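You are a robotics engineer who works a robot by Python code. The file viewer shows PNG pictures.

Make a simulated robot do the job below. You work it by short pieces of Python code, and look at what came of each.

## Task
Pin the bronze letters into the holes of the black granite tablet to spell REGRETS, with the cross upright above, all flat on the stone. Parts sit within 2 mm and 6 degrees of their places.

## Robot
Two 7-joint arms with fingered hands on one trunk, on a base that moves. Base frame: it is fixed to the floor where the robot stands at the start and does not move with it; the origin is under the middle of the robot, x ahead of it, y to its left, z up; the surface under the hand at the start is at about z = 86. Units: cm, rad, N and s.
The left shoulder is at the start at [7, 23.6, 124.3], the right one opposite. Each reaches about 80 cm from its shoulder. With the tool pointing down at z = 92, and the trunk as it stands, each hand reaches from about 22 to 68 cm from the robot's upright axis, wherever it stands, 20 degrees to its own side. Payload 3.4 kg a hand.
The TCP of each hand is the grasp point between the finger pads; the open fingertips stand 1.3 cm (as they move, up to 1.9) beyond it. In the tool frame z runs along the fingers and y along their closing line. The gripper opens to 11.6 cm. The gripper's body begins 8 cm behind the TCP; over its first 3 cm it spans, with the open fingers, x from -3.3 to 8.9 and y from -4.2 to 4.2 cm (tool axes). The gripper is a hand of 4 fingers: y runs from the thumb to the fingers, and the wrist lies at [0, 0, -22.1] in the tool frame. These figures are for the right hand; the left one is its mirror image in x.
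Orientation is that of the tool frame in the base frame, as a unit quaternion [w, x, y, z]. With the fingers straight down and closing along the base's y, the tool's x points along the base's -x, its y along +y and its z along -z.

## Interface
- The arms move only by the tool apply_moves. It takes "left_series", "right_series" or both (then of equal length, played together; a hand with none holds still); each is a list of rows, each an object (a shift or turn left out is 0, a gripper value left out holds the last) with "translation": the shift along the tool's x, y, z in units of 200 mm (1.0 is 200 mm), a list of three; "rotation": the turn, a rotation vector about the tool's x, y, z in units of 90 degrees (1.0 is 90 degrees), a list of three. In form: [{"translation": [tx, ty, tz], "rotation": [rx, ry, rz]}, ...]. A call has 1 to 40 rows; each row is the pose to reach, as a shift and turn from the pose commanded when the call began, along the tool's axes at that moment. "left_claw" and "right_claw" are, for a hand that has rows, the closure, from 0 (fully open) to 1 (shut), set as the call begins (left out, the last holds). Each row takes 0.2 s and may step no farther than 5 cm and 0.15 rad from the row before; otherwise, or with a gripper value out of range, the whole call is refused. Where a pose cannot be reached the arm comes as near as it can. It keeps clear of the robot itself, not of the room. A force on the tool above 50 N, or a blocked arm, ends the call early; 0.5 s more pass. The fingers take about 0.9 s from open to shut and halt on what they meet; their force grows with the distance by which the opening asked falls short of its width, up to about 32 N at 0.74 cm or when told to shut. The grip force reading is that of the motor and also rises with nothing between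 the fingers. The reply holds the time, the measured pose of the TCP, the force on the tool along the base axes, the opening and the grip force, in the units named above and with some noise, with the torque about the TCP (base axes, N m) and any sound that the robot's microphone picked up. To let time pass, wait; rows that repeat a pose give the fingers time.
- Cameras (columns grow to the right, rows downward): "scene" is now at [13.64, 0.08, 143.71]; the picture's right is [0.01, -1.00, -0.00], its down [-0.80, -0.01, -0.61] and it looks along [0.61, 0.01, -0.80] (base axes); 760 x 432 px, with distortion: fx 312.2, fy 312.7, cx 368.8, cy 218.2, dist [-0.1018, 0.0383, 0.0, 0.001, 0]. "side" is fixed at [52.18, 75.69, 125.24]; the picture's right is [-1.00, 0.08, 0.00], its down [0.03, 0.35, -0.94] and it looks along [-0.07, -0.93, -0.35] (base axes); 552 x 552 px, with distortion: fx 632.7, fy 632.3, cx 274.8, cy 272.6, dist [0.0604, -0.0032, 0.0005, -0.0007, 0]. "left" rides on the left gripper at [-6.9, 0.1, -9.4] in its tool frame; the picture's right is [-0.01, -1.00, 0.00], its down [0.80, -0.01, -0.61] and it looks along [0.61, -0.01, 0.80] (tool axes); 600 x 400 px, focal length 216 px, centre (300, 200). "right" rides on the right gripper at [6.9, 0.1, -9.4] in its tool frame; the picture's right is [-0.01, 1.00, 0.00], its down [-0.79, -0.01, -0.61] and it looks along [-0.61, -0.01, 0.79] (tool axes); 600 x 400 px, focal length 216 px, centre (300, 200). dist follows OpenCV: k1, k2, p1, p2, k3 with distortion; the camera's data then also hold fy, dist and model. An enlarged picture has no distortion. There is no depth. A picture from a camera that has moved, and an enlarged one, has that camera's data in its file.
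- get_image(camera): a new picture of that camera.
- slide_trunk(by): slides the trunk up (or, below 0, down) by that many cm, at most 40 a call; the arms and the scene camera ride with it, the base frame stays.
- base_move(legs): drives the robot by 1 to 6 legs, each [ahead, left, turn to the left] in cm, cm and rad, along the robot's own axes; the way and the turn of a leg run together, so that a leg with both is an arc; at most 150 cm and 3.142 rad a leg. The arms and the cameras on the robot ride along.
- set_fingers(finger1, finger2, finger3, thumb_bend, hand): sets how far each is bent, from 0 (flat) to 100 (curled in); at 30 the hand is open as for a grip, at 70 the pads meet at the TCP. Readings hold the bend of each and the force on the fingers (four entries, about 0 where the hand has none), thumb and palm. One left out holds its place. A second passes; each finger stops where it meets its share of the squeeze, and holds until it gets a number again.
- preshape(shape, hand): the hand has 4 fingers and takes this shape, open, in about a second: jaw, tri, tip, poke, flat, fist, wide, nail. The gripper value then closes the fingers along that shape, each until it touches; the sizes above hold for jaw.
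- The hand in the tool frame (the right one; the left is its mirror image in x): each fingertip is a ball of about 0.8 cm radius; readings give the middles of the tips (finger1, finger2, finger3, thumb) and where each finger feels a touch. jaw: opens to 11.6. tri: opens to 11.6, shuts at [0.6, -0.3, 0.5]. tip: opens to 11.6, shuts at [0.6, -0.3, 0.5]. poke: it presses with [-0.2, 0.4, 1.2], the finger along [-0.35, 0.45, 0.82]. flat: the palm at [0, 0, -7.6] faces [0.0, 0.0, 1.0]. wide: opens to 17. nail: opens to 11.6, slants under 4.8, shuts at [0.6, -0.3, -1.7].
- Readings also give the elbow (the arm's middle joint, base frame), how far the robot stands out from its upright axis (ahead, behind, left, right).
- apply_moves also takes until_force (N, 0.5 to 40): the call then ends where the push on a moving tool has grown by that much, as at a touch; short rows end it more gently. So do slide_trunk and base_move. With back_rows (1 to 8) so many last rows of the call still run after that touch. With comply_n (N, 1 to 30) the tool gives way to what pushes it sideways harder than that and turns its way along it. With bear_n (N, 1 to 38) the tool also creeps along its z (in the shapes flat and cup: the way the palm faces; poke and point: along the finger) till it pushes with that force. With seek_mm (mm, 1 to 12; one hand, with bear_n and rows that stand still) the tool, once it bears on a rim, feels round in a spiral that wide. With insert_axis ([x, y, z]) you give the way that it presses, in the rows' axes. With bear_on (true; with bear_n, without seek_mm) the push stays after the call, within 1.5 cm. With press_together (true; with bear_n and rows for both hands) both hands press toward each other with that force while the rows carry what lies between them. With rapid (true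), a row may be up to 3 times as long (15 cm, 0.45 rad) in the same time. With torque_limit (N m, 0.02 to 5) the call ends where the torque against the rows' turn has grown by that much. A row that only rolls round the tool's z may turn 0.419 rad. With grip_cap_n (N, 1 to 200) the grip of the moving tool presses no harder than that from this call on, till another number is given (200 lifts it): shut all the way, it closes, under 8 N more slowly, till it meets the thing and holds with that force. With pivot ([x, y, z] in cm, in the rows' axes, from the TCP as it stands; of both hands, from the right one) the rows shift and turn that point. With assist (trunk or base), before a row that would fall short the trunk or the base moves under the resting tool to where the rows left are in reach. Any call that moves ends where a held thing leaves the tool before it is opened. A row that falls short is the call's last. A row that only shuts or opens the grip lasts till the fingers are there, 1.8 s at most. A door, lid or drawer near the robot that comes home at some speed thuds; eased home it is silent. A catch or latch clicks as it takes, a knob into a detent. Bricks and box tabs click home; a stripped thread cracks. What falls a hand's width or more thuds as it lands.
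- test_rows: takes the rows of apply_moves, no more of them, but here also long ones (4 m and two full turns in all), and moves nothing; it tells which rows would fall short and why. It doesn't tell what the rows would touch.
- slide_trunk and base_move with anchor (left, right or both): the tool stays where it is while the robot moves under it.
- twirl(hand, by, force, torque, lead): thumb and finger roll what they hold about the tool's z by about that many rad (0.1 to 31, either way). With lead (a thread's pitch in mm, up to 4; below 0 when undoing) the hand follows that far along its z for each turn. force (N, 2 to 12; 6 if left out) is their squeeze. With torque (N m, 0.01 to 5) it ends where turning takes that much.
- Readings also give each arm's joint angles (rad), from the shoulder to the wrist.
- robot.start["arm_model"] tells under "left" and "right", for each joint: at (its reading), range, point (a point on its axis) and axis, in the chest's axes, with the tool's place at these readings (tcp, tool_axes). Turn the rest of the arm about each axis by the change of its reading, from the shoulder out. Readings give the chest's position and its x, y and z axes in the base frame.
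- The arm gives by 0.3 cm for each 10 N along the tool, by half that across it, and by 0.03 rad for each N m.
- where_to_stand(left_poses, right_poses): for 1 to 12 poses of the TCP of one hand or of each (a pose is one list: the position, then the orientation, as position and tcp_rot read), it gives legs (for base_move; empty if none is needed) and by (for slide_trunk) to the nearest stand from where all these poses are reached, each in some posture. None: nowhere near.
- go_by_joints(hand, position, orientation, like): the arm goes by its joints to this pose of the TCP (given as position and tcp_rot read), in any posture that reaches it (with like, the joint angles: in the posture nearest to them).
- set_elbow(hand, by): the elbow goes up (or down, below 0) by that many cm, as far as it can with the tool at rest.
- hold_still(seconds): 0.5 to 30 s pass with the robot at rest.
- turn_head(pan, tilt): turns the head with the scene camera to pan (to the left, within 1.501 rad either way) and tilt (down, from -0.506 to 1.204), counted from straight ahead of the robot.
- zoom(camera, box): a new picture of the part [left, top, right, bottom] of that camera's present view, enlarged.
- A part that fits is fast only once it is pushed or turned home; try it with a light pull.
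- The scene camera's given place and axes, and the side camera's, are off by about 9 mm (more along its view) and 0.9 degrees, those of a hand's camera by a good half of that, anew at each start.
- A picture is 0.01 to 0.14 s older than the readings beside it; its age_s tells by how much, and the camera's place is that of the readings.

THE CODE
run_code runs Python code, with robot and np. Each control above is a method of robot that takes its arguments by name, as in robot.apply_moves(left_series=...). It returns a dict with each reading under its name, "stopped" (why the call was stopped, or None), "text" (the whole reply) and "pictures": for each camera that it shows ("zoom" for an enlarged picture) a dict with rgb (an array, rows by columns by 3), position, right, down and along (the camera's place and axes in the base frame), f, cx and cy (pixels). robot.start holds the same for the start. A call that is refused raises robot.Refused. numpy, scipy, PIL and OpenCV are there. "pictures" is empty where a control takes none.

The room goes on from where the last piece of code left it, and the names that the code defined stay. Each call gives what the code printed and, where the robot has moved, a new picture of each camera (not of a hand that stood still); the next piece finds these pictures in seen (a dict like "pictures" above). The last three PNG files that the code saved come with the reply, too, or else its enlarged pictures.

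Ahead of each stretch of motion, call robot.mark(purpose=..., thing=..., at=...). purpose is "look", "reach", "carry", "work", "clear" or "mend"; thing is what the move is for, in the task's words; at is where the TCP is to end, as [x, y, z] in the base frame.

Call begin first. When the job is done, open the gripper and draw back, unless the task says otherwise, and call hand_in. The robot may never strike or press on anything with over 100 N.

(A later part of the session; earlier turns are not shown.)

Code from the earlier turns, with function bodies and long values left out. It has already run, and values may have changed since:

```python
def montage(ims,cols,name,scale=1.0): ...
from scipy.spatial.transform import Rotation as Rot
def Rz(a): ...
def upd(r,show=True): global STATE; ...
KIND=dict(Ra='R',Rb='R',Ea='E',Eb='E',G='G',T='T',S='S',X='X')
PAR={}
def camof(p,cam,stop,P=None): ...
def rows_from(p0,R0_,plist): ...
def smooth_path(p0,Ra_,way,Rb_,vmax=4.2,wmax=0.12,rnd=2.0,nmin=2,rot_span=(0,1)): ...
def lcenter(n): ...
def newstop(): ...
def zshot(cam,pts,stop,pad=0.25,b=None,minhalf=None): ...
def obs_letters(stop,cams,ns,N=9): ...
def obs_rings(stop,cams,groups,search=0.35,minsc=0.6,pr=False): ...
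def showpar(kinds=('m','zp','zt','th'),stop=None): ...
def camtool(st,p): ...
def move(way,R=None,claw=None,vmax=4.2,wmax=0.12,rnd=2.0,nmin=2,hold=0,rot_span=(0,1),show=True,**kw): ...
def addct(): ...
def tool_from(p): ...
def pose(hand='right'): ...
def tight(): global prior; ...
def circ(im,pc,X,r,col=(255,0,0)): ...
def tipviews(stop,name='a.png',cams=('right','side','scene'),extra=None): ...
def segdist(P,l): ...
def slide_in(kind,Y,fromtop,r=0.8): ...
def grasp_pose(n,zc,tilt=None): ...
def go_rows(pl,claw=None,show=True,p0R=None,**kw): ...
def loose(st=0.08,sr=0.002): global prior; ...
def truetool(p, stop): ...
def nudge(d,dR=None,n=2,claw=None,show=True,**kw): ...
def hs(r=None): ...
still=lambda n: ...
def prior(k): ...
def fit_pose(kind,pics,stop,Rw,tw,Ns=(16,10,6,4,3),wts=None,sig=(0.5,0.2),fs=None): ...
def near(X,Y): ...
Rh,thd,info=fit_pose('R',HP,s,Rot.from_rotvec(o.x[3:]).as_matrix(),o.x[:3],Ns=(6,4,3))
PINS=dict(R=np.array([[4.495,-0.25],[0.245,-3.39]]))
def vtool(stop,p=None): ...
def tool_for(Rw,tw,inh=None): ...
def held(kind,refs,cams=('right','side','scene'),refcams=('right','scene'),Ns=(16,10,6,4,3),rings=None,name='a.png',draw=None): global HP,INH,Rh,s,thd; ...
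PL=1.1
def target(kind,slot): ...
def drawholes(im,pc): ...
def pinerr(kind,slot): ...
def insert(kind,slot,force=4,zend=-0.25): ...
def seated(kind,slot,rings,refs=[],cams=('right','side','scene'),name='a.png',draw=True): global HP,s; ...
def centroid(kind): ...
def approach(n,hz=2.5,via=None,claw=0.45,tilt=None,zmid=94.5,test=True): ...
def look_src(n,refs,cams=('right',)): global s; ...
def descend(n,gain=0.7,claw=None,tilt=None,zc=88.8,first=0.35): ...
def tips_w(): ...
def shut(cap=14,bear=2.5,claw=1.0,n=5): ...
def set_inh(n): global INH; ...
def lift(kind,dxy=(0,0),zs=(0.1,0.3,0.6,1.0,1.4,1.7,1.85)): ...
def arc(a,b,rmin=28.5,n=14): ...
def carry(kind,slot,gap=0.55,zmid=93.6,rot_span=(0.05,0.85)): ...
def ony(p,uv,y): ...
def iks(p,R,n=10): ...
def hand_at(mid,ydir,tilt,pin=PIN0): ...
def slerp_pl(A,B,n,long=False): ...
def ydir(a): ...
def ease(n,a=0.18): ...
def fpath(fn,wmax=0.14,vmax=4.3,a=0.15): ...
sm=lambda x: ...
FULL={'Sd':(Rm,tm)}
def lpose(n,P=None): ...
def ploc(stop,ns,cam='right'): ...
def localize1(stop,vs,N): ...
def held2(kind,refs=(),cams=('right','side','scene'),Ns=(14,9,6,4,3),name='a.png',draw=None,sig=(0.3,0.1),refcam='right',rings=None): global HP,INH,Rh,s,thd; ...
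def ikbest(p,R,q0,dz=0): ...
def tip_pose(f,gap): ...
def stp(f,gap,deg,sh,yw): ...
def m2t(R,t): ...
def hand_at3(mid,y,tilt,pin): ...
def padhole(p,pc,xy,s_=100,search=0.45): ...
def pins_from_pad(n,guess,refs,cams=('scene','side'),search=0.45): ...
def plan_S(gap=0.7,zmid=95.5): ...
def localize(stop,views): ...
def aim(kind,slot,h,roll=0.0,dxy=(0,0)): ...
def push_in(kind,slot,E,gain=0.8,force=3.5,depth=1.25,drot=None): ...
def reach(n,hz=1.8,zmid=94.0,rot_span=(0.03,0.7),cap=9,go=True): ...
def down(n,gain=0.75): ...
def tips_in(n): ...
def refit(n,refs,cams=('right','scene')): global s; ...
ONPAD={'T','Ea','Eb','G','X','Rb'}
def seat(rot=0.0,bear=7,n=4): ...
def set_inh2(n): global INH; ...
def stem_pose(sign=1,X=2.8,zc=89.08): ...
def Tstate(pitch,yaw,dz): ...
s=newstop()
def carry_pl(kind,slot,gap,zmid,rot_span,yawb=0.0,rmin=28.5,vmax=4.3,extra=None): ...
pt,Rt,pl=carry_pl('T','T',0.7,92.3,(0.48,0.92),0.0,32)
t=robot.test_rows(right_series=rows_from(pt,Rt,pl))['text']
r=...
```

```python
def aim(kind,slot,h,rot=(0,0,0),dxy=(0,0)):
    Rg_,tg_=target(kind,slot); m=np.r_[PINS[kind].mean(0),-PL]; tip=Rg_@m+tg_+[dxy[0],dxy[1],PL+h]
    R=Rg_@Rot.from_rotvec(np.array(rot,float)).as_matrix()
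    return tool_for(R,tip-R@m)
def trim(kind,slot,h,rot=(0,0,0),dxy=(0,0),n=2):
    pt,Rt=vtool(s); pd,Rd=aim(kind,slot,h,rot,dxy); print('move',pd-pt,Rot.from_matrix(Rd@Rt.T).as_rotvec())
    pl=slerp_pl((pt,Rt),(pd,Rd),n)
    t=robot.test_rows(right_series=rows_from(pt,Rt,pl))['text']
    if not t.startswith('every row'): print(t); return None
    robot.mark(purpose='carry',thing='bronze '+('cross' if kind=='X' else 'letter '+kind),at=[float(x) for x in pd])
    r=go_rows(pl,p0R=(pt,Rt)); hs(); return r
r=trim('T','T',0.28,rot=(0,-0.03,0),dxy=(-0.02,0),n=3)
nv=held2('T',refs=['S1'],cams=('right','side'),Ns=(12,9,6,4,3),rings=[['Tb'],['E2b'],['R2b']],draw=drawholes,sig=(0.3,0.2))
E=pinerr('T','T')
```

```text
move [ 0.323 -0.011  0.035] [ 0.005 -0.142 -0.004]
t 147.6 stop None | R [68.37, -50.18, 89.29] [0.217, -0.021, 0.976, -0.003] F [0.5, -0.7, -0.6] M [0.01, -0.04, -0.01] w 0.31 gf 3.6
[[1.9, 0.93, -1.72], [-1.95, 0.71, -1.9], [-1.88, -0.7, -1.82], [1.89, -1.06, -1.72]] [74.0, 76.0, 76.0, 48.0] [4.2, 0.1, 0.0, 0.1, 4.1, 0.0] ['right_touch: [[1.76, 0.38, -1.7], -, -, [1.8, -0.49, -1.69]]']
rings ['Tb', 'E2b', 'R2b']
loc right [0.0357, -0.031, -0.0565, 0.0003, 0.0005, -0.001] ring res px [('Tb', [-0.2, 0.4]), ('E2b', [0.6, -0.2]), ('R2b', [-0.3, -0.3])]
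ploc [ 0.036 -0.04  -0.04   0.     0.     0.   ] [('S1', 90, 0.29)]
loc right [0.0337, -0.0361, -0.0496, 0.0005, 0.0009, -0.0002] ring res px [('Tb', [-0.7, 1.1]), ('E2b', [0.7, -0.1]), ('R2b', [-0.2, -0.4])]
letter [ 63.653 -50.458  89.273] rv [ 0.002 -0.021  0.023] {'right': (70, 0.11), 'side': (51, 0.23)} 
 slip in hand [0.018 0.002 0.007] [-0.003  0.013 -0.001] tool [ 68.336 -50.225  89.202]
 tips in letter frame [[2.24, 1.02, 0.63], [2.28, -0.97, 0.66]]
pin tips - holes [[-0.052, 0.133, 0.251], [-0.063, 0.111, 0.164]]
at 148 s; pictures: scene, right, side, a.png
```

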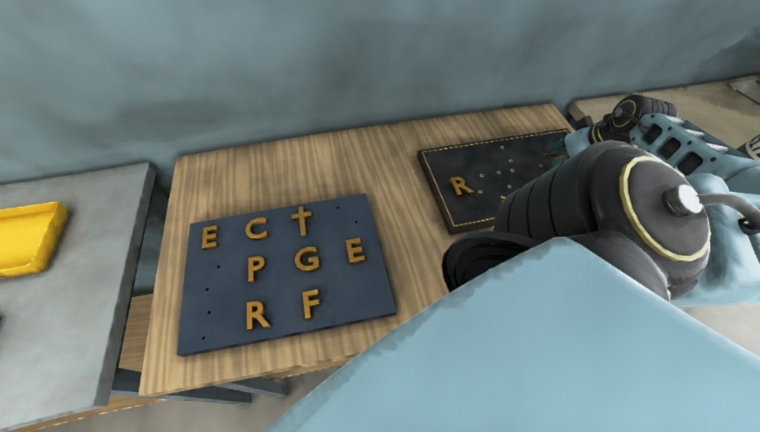

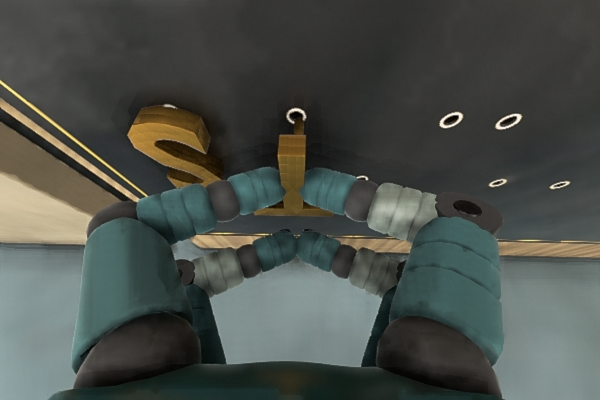

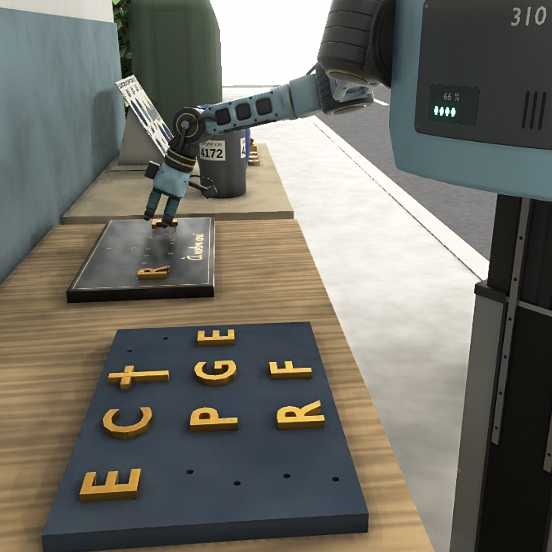

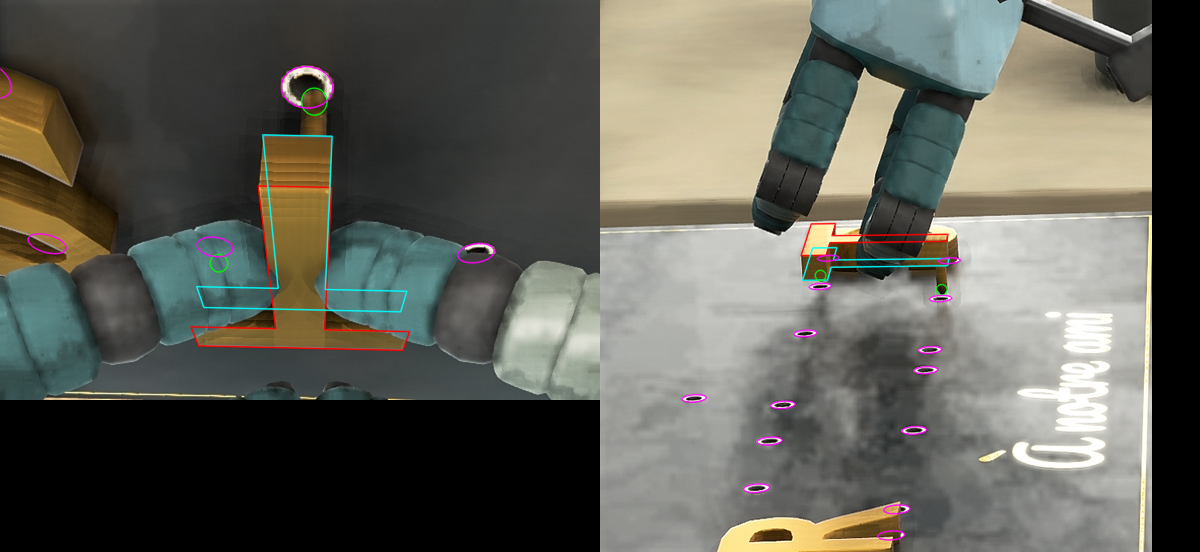

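```python
def push_in(kind,slot,E,gain=0.85,force=3.5,depth=1.25,drot=None,bias=(0,0)):
    pt,Rt=vtool(s); e=E.mean(0); h=E[:,2].min()
    zs=[0.0]+list(-np.arange(max(0.06,h-0.06),h+0.4,0.12))+list(-np.arange(h+0.5,h+depth,0.13))
    tipm=Rh@np.r_[PINS[kind].mean(0),-PL]+thd; pl=[]
    for i,z in enumerate(zs):
        dR=np.eye(3) if drot is None else Rot.from_rotvec(np.array(drot,float)).as_matrix()
        pl.append((tipm+dR@(pt-tipm)+np.r_[-e[:2]*gain+bias,z],dR@Rt))
    robot.mark(purpose='work',thing='bronze '+('cross' if kind=='X' else 'letter '+kind)+', pins into the tablet holes',at=[float(x) for x in pl[-1][0]])
    r=go_rows(pl,p0R=(pt,Rt),until_force=force); hs(); return r
r=push_in('T','T',E,drot=(0,0,-0.004),bias=(0.02,0))
nv=held2('T',refs=['S1'],cams=('right','side'),Ns=(12,9,6,4,3),rings=[['E2b'],['R2b'],['Gb']],draw=drawholes,sig=(0.3,0.2))
E=pinerr('T','T')
```

```text
t 150.5 stop stopped in row 11 (right hand): the force on the tool changed by as much as was asked; the commanded pose now lies on the row's line, as far along as the tool got | R [68.54, -50.28, 88.23] [0.216, -0.017, 0.976, -0.004] F [-1.2, 0.5, 0.1] M [0.0, -0.01, 0.0] w 0.29 gf 5.0
[[1.93, 0.95, -1.67], [-1.89, 0.58, -1.8], [-1.89, -0.56, -1.83], [1.89, -1.06, -1.72]] [74.0, 76.0, 76.0, 48.0] [6.0, 0.0, 0.0, 0.0, 4.3, 0.1] ['right_touch: [[1.84, 0.49, -1.51], -, -, [1.76, -0.5, -1.73]]']
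rings ['E2b', 'R2b']
loc right [0.0741, 0.0918, 0.0068, -0.0004, 0.0002, 0.0004] ring res px [('E2b', [0.4, 0.3]), ('R2b', [-0.3, -0.1])]
ploc [ 0.06   0.084  0.026 -0.     0.    -0.   ] [('S1', 61, 0.27)]
loc right [0.0775, 0.0923, 0.0094, -0.0004, 0.0001, 0.0002] ring res px [('E2b', [0.3, 0.2]), ('R2b', [-0.2, -0.1])]
letter [ 63.776 -50.599  88.32 ] rv [-0.004 -0.012  0.017] {'right': (79, 0.15), 'side': (73, 0.33)} 
 slip in hand [-0.009  0.035  0.014] [ 0.005  0.009 -0.006] tool [ 68.453 -50.43   88.227]
 tips in letter frame [[2.22, 1.01, 0.58], [2.27, -1.0, 0.66]]
pin tips - holes [[0.053, -0.042, -0.734], [0.051, -0.039, -0.793]]
at 150 s; pictures: scene, right, side, a.png
```

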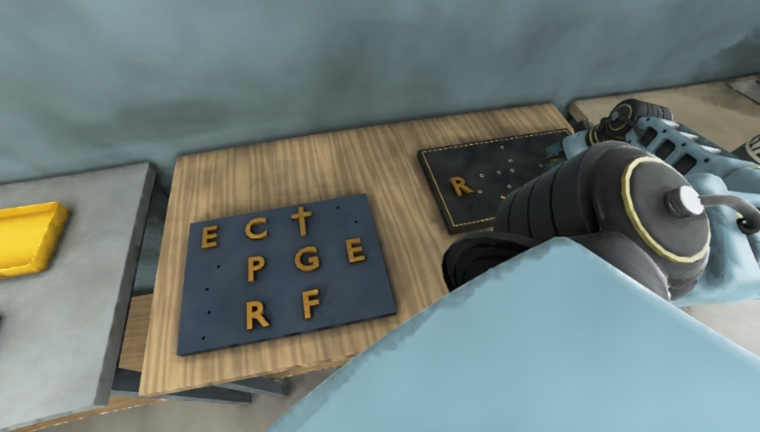

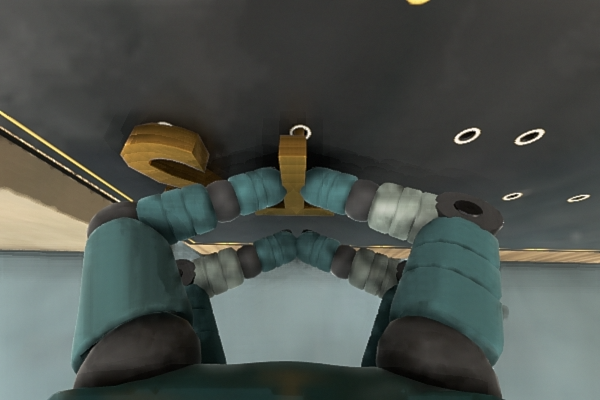

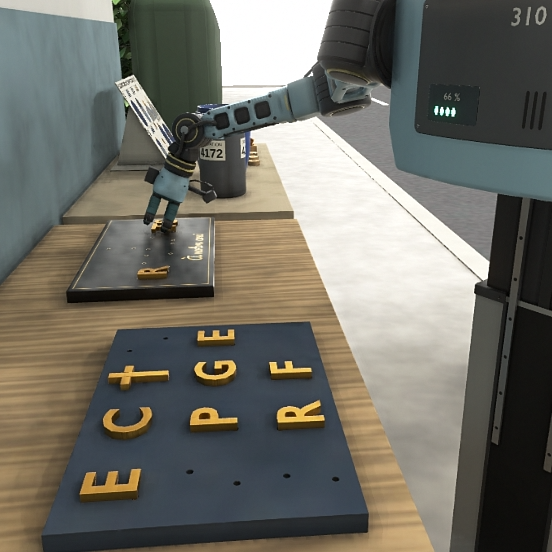

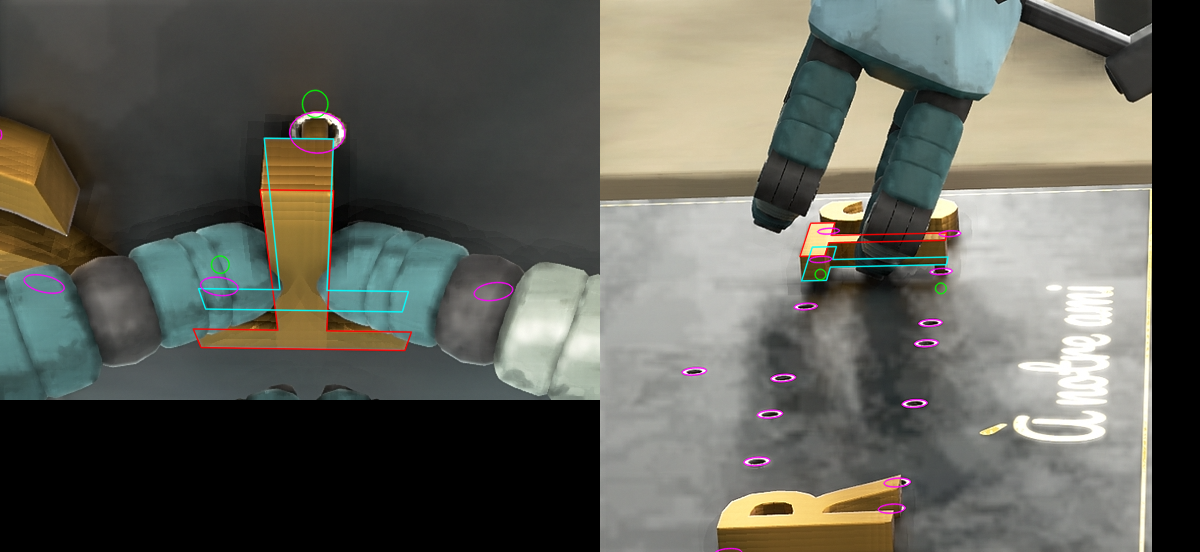

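```python
pt,Rt=vtool(s)
pl=[(pt+[0,0,dz],Rt) for dz in (0,0,0.15,0.8,2.0,3.0,3.4)]
robot.mark(purpose='clear',thing='bronze letter T',at=[float(x) for x in pl[-1][0]])
r=go_rows(pl,p0R=(pt,Rt),claw=0.87); hs()
R_,t_,nv=seated('T','T',[['E2b'],['R2b'],['E2t'],['Gb']],refs=['S1'],cams=('right','side'))
```

```text
t 153.0 stop None | R [68.52, -50.36, 91.68] [0.216, -0.017, 0.976, -0.003] F [-0.5, 1.1, -0.1] M [-0.01, -0.01, 0.0] w 1.55 gf 0.0
[[1.89, 1.67, -1.74], [-1.96, 1.46, -1.74], [-1.9, -1.6, -1.72], [1.91, -1.59, -1.71]] [70.0, 71.0, 70.0, 48.0] [0.0, 0.0, 0.0, 0.0, 0.1, 0.1] []
right S1 [1. 7.] 0.96 118 | 
rings [('right', 'E2b'), ('right', 'R2b'), ('right', 'E2t')]
loc right [-0.0291, -0.1084, 0.0108, 0.0004, -0.0005, -0.0002] ring res px [('E2b', [0.4, -0.0]), ('R2b', [-0.2, -0.4]), ('E2t', [-1.1, 0.5])]
off target [ 0.033 -0.033 -0.004] rv [-0.002  0.001 -0.002] {'right': (93, 0.15), 'side': (79, 0.12)} corner heights [-0.01 -0.   -0.01]
at 153 s; pictures: scene, right, side, a.png
```

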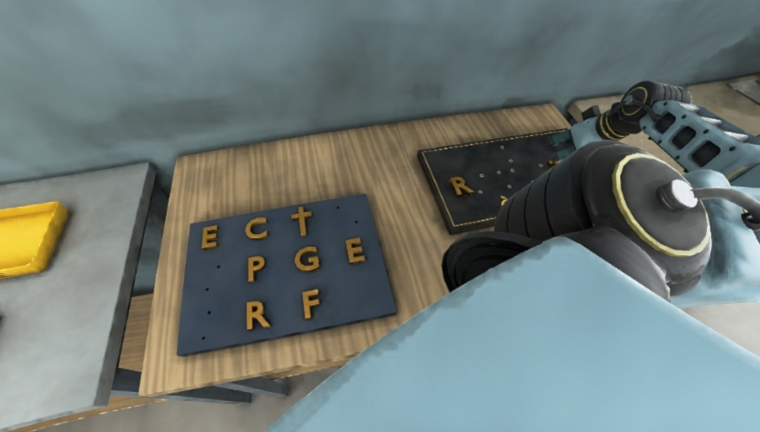

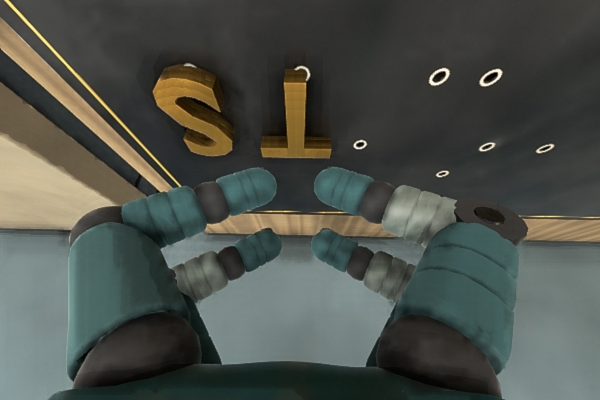

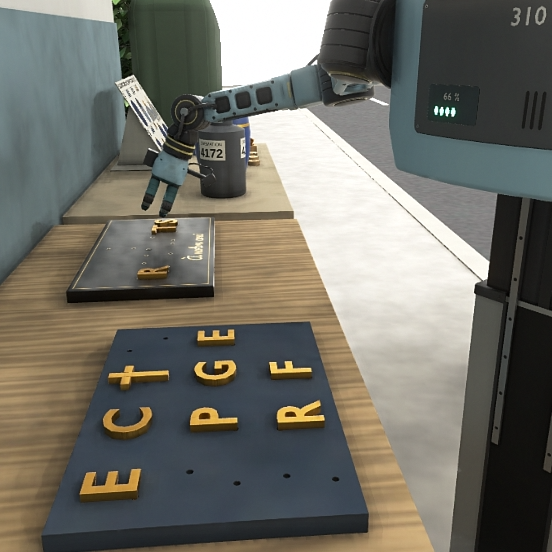

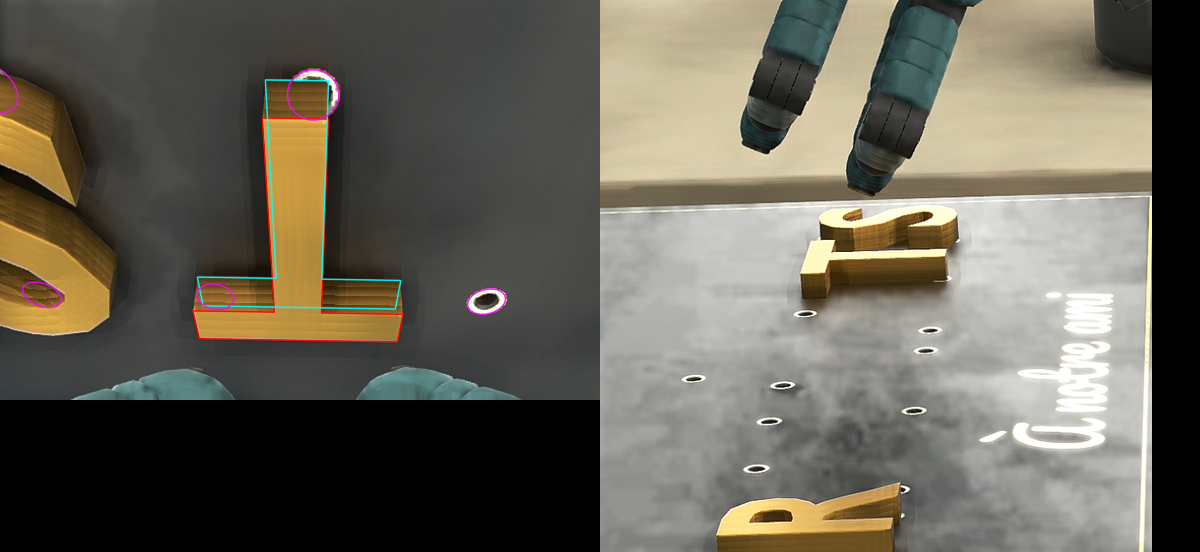

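```python
KIND['T1']='T'; PAR['L','T1']=np.r_[t_[:2],Rot.from_matrix(R_).as_rotvec()[2]]; ONPAD.discard('T'); FULL.pop('T',None)
PIN0=np.array([1.9,0.0,0.46]); TILT=np.radians(2.5)
def reach(n,hz=1.8,zmid=94.0,rot_span=(0.03,0.8),claw=None,go=True,rmin=28.5,tilt=None,**kw):
    pg,Rg=grasp_pose(n,88.9,tilt); pt,Rt=vtool(s); ph=pg+[0,0,hz]
    u=(ph-pt)/np.linalg.norm(ph-pt); a=pt+u*1.0; a[2]=zmid; b=ph-u*1.5; b[2]=zmid
    pl=smooth_path(pt,Rt,[a]+arc(a,b,rmin)+[b,ph],Rg,vmax=4.6,wmax=0.14,rnd=1.2,rot_span=rot_span)
    t=robot.test_rows(right_series=rows_from(pt,Rt,pl+[(pg,Rg)]))['text']; print(len(pl),t[:300])
    if not t.startswith('every row') or not go: return None
    robot.mark(purpose='reach',thing='bronze '+('cross' if KIND[n]=='X' else 'letter '+KIND[n]),at=[float(x) for x in pg])
    r=go_rows(pl,p0R=(pt,Rt),claw=claw,**kw); hs(); print(r['right_elbow'],r['right_joint angles'],'out of reach' in r['text']); return r
r=reach('Eb',hz=4.0,zmid=94.0)
if r:
    r=upd(robot.preshape(shape='tip',hand='right')); hs()
    nv,pt,Rt=look_src('Eb',['Eb','G','X']); pg,Rg=grasp_pose('Eb',88.9); print(pg-pt,Rot.from_matrix(Rg@Rt.T).as_rotvec())
```

```text
18 every row is in reach
right fingertips at the last pose, as now bent (base frame): [[53.2, 0.8, 90.9], [53.2, 4.6, 91.1], [56.3, 4.6, 91.1], [56.4, 0.8, 90.9]]
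t 157.7 stop None | R [54.66, 2.68, 93.12] [-0.014, 0.709, -0.705, -0.015] F [-0.7, -0.7, 1.0] M [0.02, 0.01, 0.0] w 1.55 gf 0.1
[[1.89, 1.67, -1.74], [-1.95, 1.63, -1.7], [-1.9, -1.6, -1.72], [1.91, -1.59, -1.71]] [70.0, 71.0, 70.0, 48.0] [0.0, 0.0, 0.0, 0.0, 0.0, 0.1] []
[58.21, -27.58, 123.61] [1.559, 1.264, -1.944, 2.395, -1.873, 1.274, 1.773] False
t 158.6 stop None | R [54.66, 2.67, 93.12] [-0.014, 0.709, -0.705, -0.015] F [-0.3, 0.0, -0.8] M [-0.01, -0.01, -0.02] w 11.37 gf 0.1
[[1.97, 6.46, 0.49], [-1.92, 6.38, 0.49], [-1.99, -6.4, 0.48], [1.9, -6.37, 0.48]] [31.0, 31.0, 31.0, 31.0] [0.0, 0.1, 0.0, 0.0, 0.1, 0.1] []
right Eb [-2.  3.] 0.97 132 | right G [-3. -1.] 0.97 163 | skip right X [-1. -1.] 0.42775014033797254

loc right [0.0165, -0.0057, -0.0861, 0.0001, 0.0008, -0.0011] rms 0.116
[-0.019  0.074 -3.706] [ 0.004 -0.003 -0.001]
at 159 s; pictures: scene, right, side, 1071_zoom.png, 1072_zoom.png, 1073_zoom.png
```

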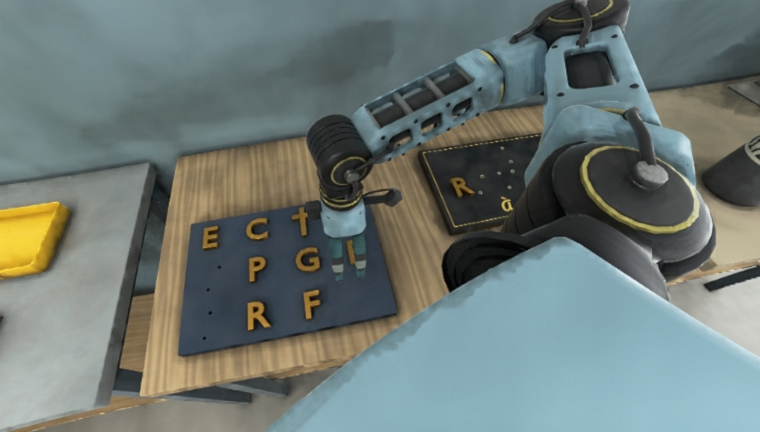

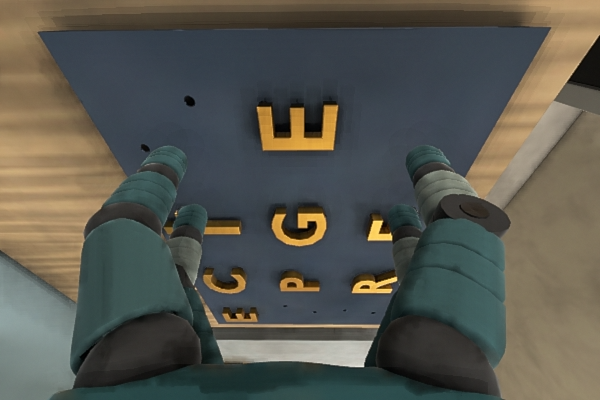

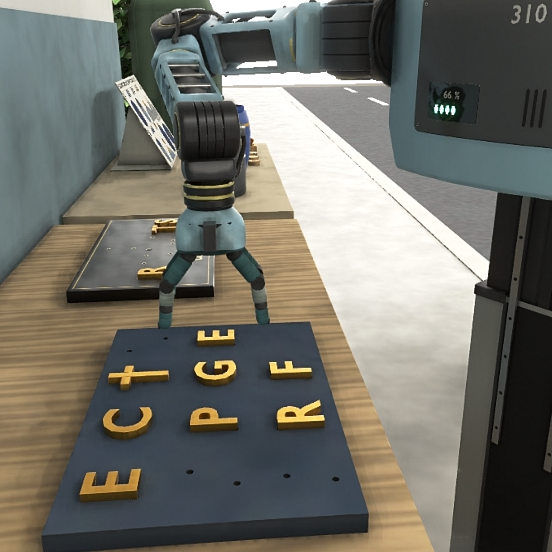

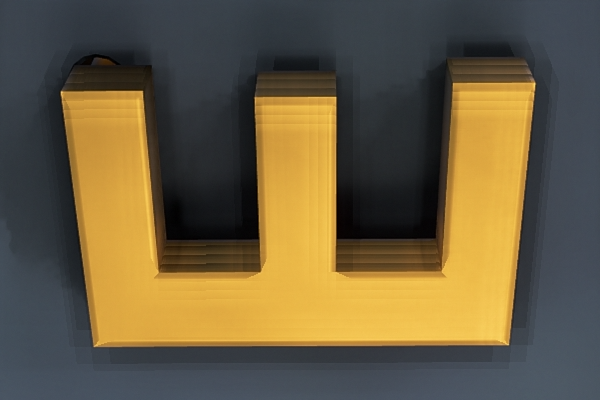

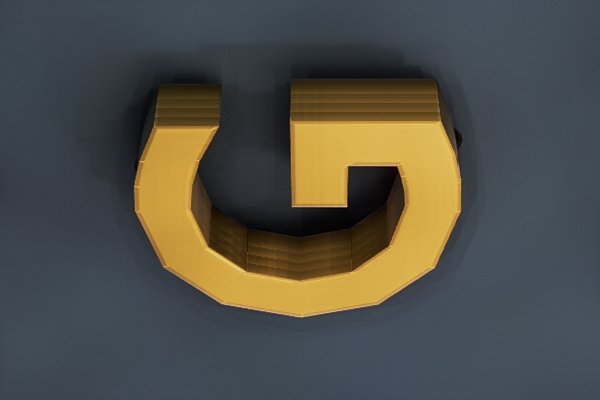

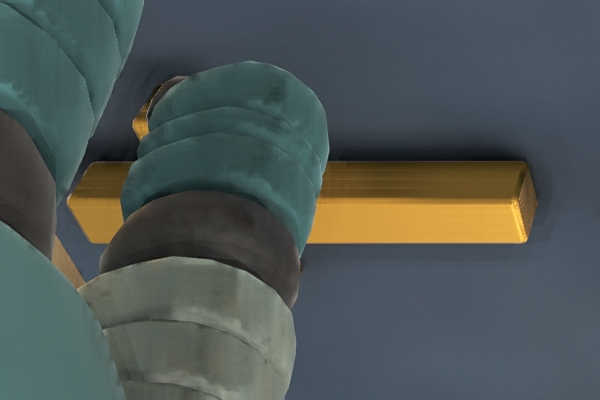

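```python
def down(n,claw=None,gain=0.75,tilt=None,slow=False):
    pg,Rg=grasp_pose(n,88.9,tilt); pt,Rt=vtool(s); e=pg-pt; h=-e[2]; rv=Rot.from_matrix(Rg@Rt.T).as_rotvec()
    top=[h-(h-1.5)*f for f in (0.04,0.13,0.26,0.42,0.6,0.8,1.0)]+[1.1] if slow else [h-0.25,h-0.7,max(0.9,h-1.1)]
    hs_=top+[0.7,0.4,0.2,0.08,-0.01,-0.09,-0.17,-0.25,-0.33]
    pl=[]
    for i,hh in enumerate(hs_):
        f_=min(1,(i+1)/3); pl.append((np.r_[pt[:2]+e[:2]*gain*f_,pg[2]+hh],Rot.from_rotvec(rv*f_).as_matrix()@Rt))
    r=go_rows(pl,p0R=(pt,Rt),until_force=2.0,claw=claw); hs(); return r
r=down('Eb',claw=0.51,slow=True)
nv,pt,Rt=look_src('Eb',['Eb','G']); tips_in('Eb'); print(tips_w()[:,2].round(2))
```

```text
t 162.5 stop stopped in row 17 (right hand): the force on the tool changed by as much as was asked; the commanded pose now lies on the row's line, as far along as the tool got | R [54.67, 2.82, 89.46] [-0.013, 0.709, -0.705, -0.015] F [0.0, -0.6, 1.4] M [-0.05, 0.03, 0.04] w 5.63 gf 0.0
[[1.94, 3.58, 0.4], [-1.87, 3.62, 0.43], [-1.93, -3.63, 0.52], [1.81, -3.71, 0.39]] [51.0, 51.0, 51.0, 50.0] [1.0, 0.0, 0.0, 0.1, 0.0, 0.0] ['right_touch: [[2.31, 3.93, 1.41], -, -, -]']
right Eb [ 7. -2.] 0.97 146 | right G [ 7. -2.] 0.97 177 | 
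loc right [-0.0637, 0.0203, 0.0233, -0.0005, -0.0014, 0.0009] rms 0.145
tips in letter frame [[-1.21, -1.23, 0.93], [6.08, -1.09, 0.92]]
[88.93 89.05 88.94 88.92]
at 162 s; pictures: scene, right, side, 1079_zoom.png, 1080_zoom.png
```

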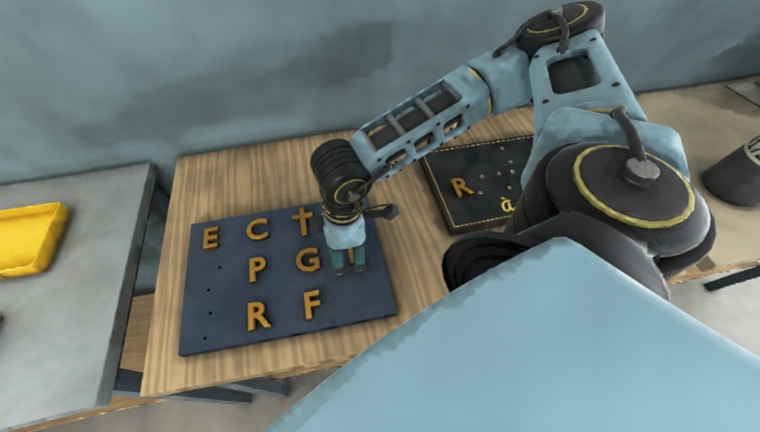

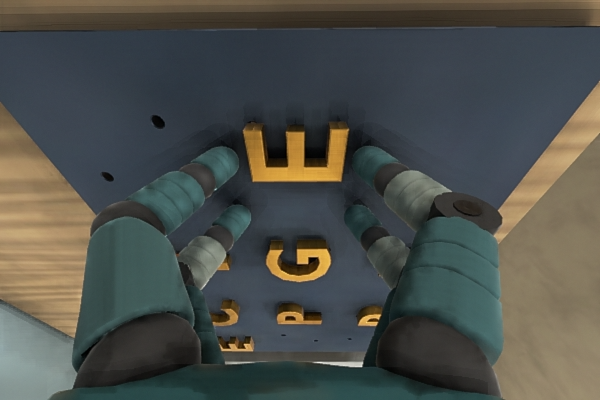

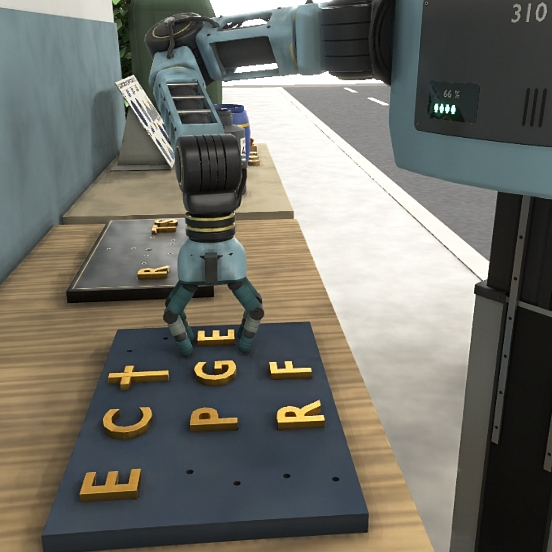

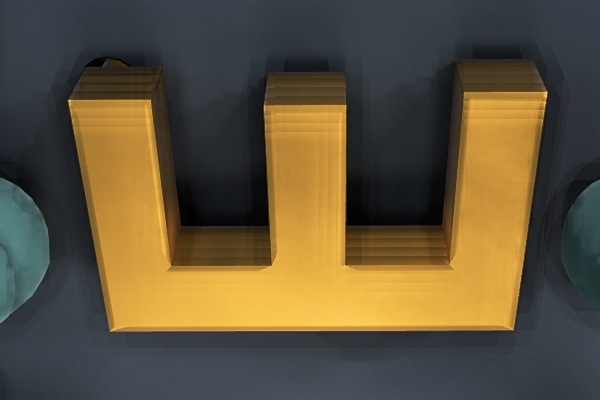

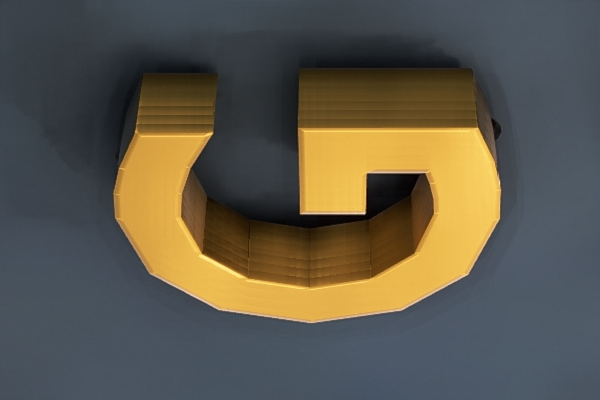

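```python
def shut2(cap=4,bear=3,dtilt=0.0,n=8):
    pt,Rt=vtool(s); T=tips_w(); c=(T[0]+T[3])/2; dR=Rot.from_rotvec(-Rt[:,1]*dtilt).as_matrix(); q=(c+dR@(pt-c),dR@Rt)
    print('idle dz',((dR@(T[1]-c))-(T[1]-c)).round(3))
    r=go_rows([q]*2,p0R=(pt,Rt),bear_n=bear)
    r=upd(robot.apply_moves(right_series=still(n),right_claw=1.0,grip_cap_n=cap,bear_n=bear)); hs(); return r
r=shut2(dtilt=0.018)
s=newstop(); nv=ploc(s,['Eb','G']); tips_in('Eb'); print(tips_w()[:,2].round(2))
```

```text
idle dz [ 0.    -0.003  0.067]
t 163.5 stop None | R [54.69, 2.83, 89.49] [-0.021, 0.709, -0.705, -0.022] F [0.7, -0.9, 4.0] M [-0.15, 0.18, 0.04] w 5.67 gf 0.0
t 165.7 stop None | R [54.73, 2.85, 89.51] [-0.022, 0.709, -0.704, -0.021] F [-0.3, 0.4, 2.3] M [-0.02, 0.01, 0.01] w 2.96 gf 0.7
[[1.9, 3.13, 0.45], [-1.88, 0.94, 0.45], [-1.92, -0.81, 0.48], [1.9, -3.0, 0.56]] [53.0, 70.0, 70.0, 55.0] [1.8, 0.0, 0.0, 0.0, 1.7, 0.0] ['right_touch: [[2.22, 3.16, 1.04], -, -, [2.14, -2.7, 0.88]]']
ploc [-0.111 -0.035  0.007  0.    -0.001  0.   ] [('Eb', 86, 0.35), ('G', 166, 0.22)]
tips in letter frame [[-0.77, -1.18, 0.92], [5.36, -1.16, 0.82]]
[88.93 89.15 89.13 88.82]
at 166 s; pictures: scene, right, side, 1090_zoom.png, 1091_zoom.png
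```

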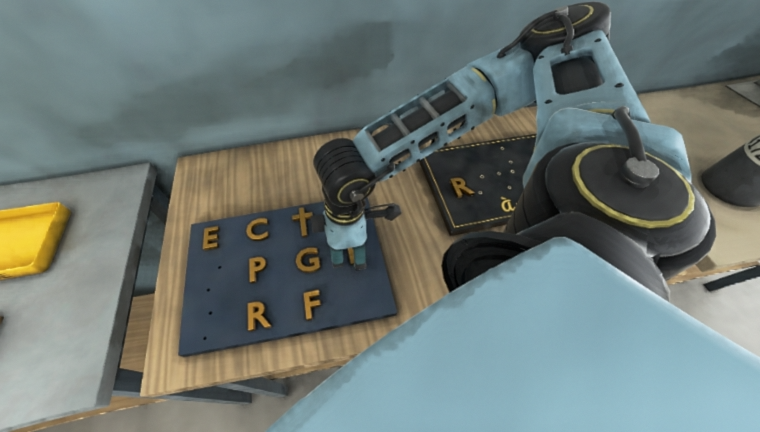

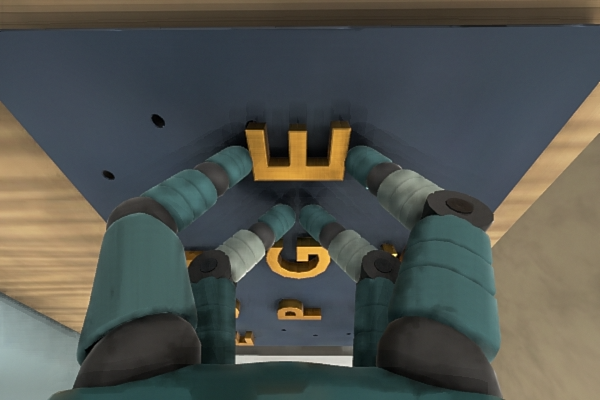

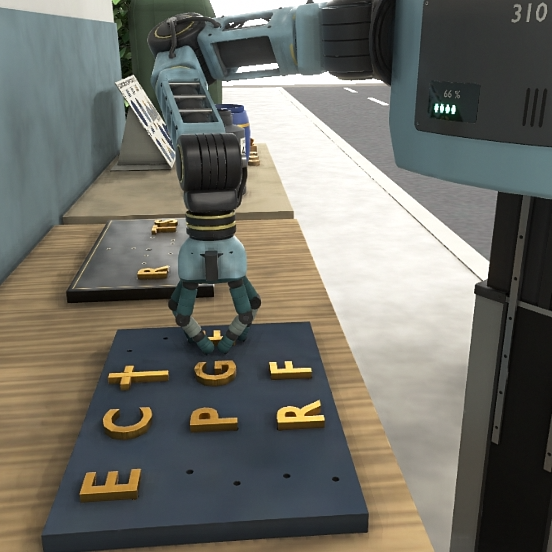

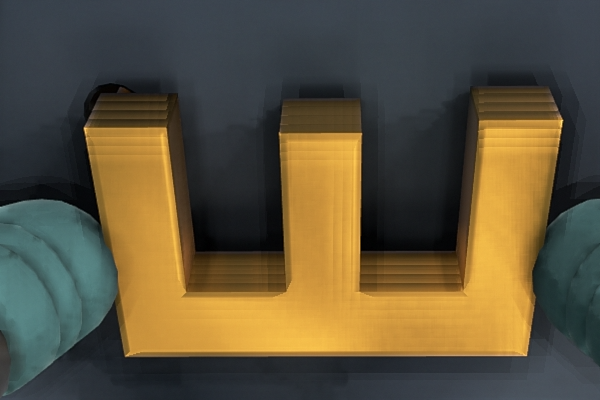

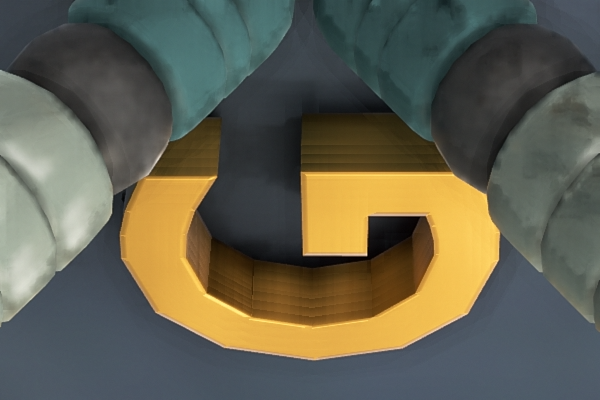

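```python
r=upd(robot.apply_moves(right_series=still(4),bear_n=3)); hs()
R,t=refit('Eb',['G'],cams=('right','scene')); tips_in('Eb'); print(tips_w()[:,2].round(2))
```

```text
t 166.6 stop None | R [54.74, 2.86, 89.47] [-0.02, 0.709, -0.705, -0.022] F [-0.9, -1.0, 3.3] M [-0.09, 0.09, -0.01] w 2.98 gf 4.1
[[1.89, 3.18, 0.51], [-1.93, 0.61, 0.39], [-1.95, -0.61, 0.45], [1.93, -2.89, 0.32]] [54.0, 71.0, 71.0, 55.0] [6.5, 0.0, 0.0, 0.0, 4.0, 0.0] ['right_touch: [[2.05, 2.97, 0.95], -, -, [1.9, -2.32, 0.54]]']
ploc [-0.074  0.09   0.067 -0.001 -0.001  0.   ] [('G', 153, 0.36)]
ploc [ 0.005 -0.009  0.007 -0.     0.     0.   ] [('G', 167, 0.09), ('X', 114, 0.11), ('Rb', 150, 0.2)]
Eb moved [-0.138 -0.032  0.021] [-0.    -0.002 -0.003] {'right': (141, 0.24), 'scene': (12, 1.07)}
tips in letter frame [[-0.83, -1.18, 0.86], [5.24, -1.24, 1.03]]
[88.87 89.2  89.14 89.04]
at 167 s; pictures: scene, side, 1101_zoom.png, 1103_zoom.png, 1105_zoom.png
```

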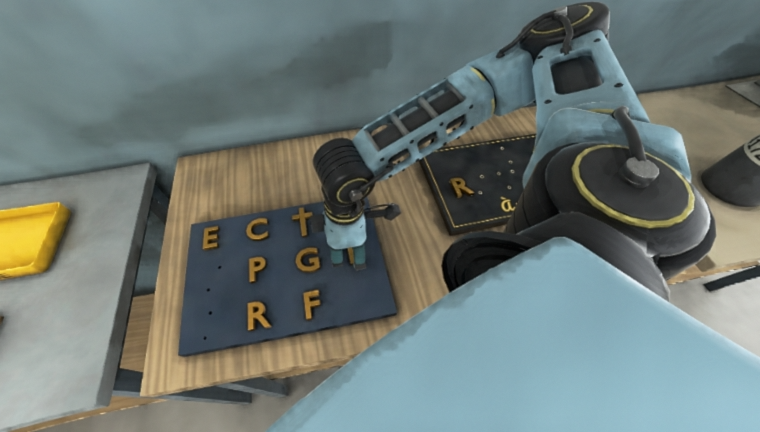

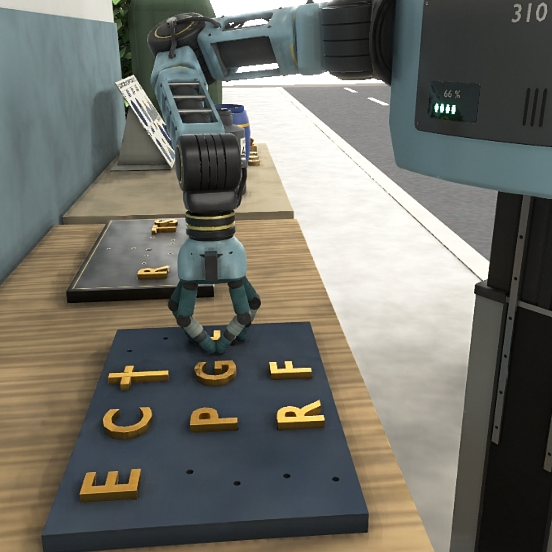

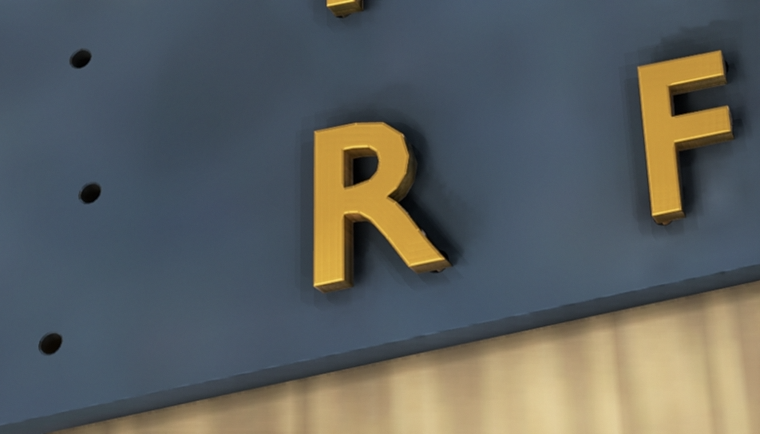

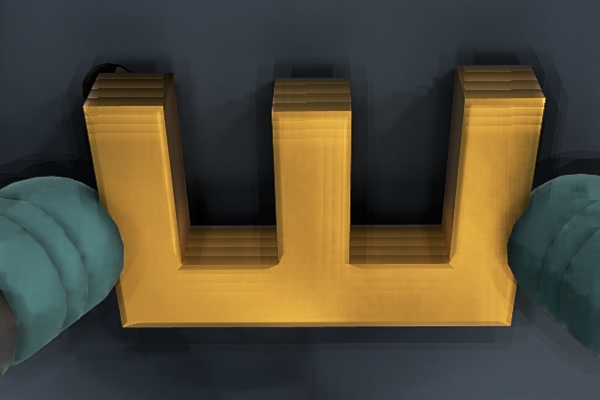

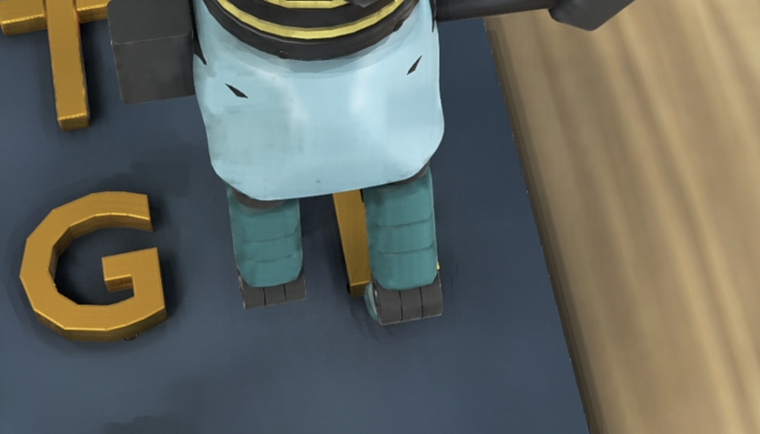

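```python
PAR['L','Eb']=np.r_[t[:2],Rot.from_matrix(R).as_rotvec()[2]]
def rock(rot,dx=0.0,bear=7,n=5):
    pt,Rt=vtool(s); T=tips_w(); c=T[0]
    pl=[]
    for i in range(n):
        f=min(1,(i+1)/2); dR=Rot.from_rotvec(-Rt[:,0]*rot*f).as_matrix(); pl.append((c+dR@(pt-c)+[dx*f,0,0],dR@Rt))
    print('thumb dz',(dR@(T[3]-c)-(T[3]-c)).round(3))
    r=go_rows(pl,p0R=(pt,Rt),bear_n=bear); hs(); return r
r=rock(0.04,dx=0.08)
R,t=refit('Eb',['G'],cams=('right',)); tips_in('Eb'); print(tips_w()[:,2].round(2))
T=tips_w(); ims=[]
for cam in ('right','side'):
    p=zshot(cam,np.vstack([T[[0,3]]+1,T[[0,3]]-1]),s,pad=0.1); pc=camof(p,cam,s); im=np.array(p['rgb']).astype(np.uint8).copy()
    for i in (0,3): circ(im,pc,T[i],0.8,(255,0,0))
    ims.append(im)
montage(ims,2,'a.png')
```

```text
thumb dz [ 0.002  0.014 -0.242]
t 167.8 stop None | R [54.87, 2.86, 89.47] [-0.01, 0.708, -0.705, -0.031] F [-0.3, -0.1, 8.0] M [-0.18, -0.22, 0.02] w 2.96 gf 3.9
[[1.9, 3.24, 0.55], [-1.93, 0.61, 0.39], [-1.95, -0.61, 0.45], [1.87, -2.77, 0.38]] [54.0, 71.0, 71.0, 55.0] [3.8, 0.0, 0.0, 0.0, 11.9, 0.1] ['right_touch: [[1.9, 2.65, 0.46], -, -, [2.2, -2.69, 0.98]]']
ploc [-0.013 -0.053  0.019  0.    -0.    -0.   ] [('G', 143, 0.22)]
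Eb moved [0.069 0.072 0.021] [ 0.007 -0.002 -0.002] {'right': (133, 0.23)}
tips in letter frame [[-0.62, -1.11, 0.9], [5.39, -1.06, 0.88]]
[88.9  89.19 89.1  88.89]
at 168 s; pictures: scene, side, a.png
```

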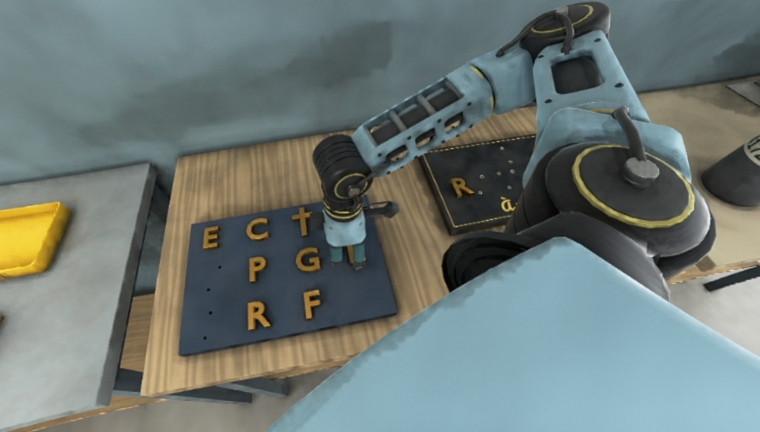

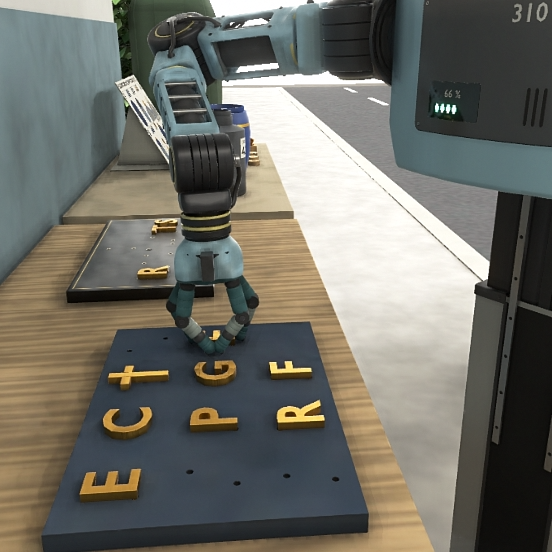

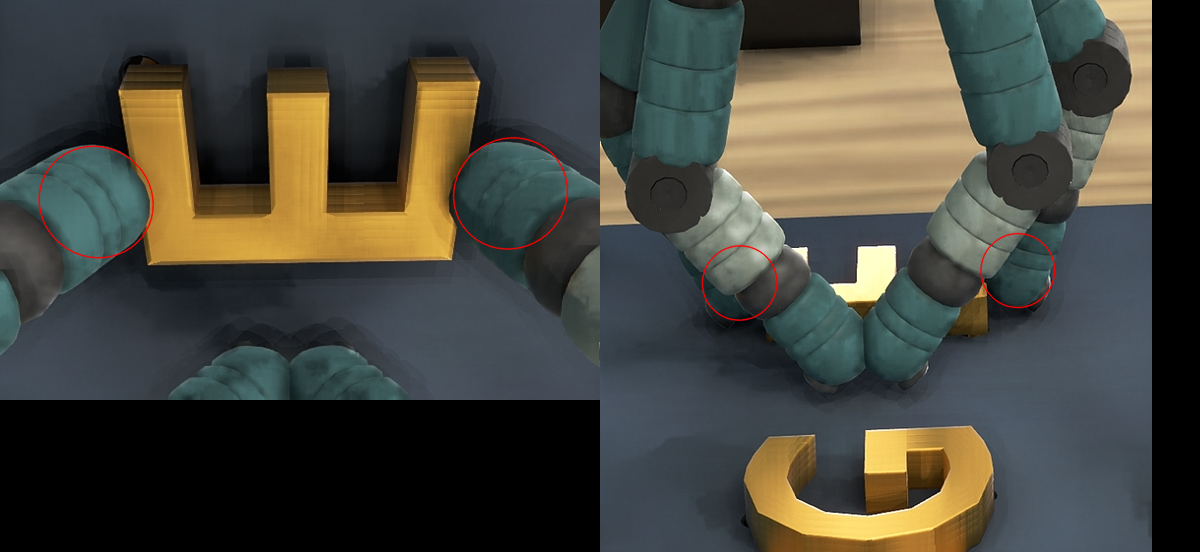

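```python
PAR['L','Eb']=np.r_[t[:2],Rot.from_matrix(R).as_rotvec()[2]]; set_inh2('Eb')
r=lift('E',dxy=(0.05,-0.02),zs=(0.2,0.5,1.0,1.6,2.1))
nv=held2('E',refs=['G'],cams=('right','scene','side'),Ns=(12,9,6,4,3))
```

```text
t 169.2 stop None | R [54.92, 2.67, 91.29] [-0.009, 0.708, -0.705, -0.036] F [-0.8, -0.3, -0.4] M [0.03, -0.02, -0.01] w 2.95 gf 4.3
[[1.98, 3.13, 0.47], [-1.93, 0.61, 0.39], [-1.95, -0.61, 0.45], [1.87, -2.77, 0.38]] [54.0, 71.0, 71.0, 55.0] [3.4, 0.1, 0.0, 0.0, 3.5, 0.1] ['right_touch: [[1.88, 2.4, 0.49], -, -, [1.82, -2.25, 0.41]]']
ploc [-0.026 -0.068  0.043  0.001 -0.     0.   ] [('G', 92, 0.23)]
letter [52.408  1.975 89.862] rv [0.021 0.016 0.002] {'right': (133, 0.17), 'scene': (10, 2.1), 'side': (16, 0.69)} 
 slip in hand [-0.011 -0.04   0.03 ] [-0.009 -0.016 -0.003] tool [54.945  2.661 91.281]
 tips in letter frame [[-0.62, -1.26, 0.97], [5.28, -1.13, 0.93]]
at 169 s; pictures: scene, right, side, a.png
```

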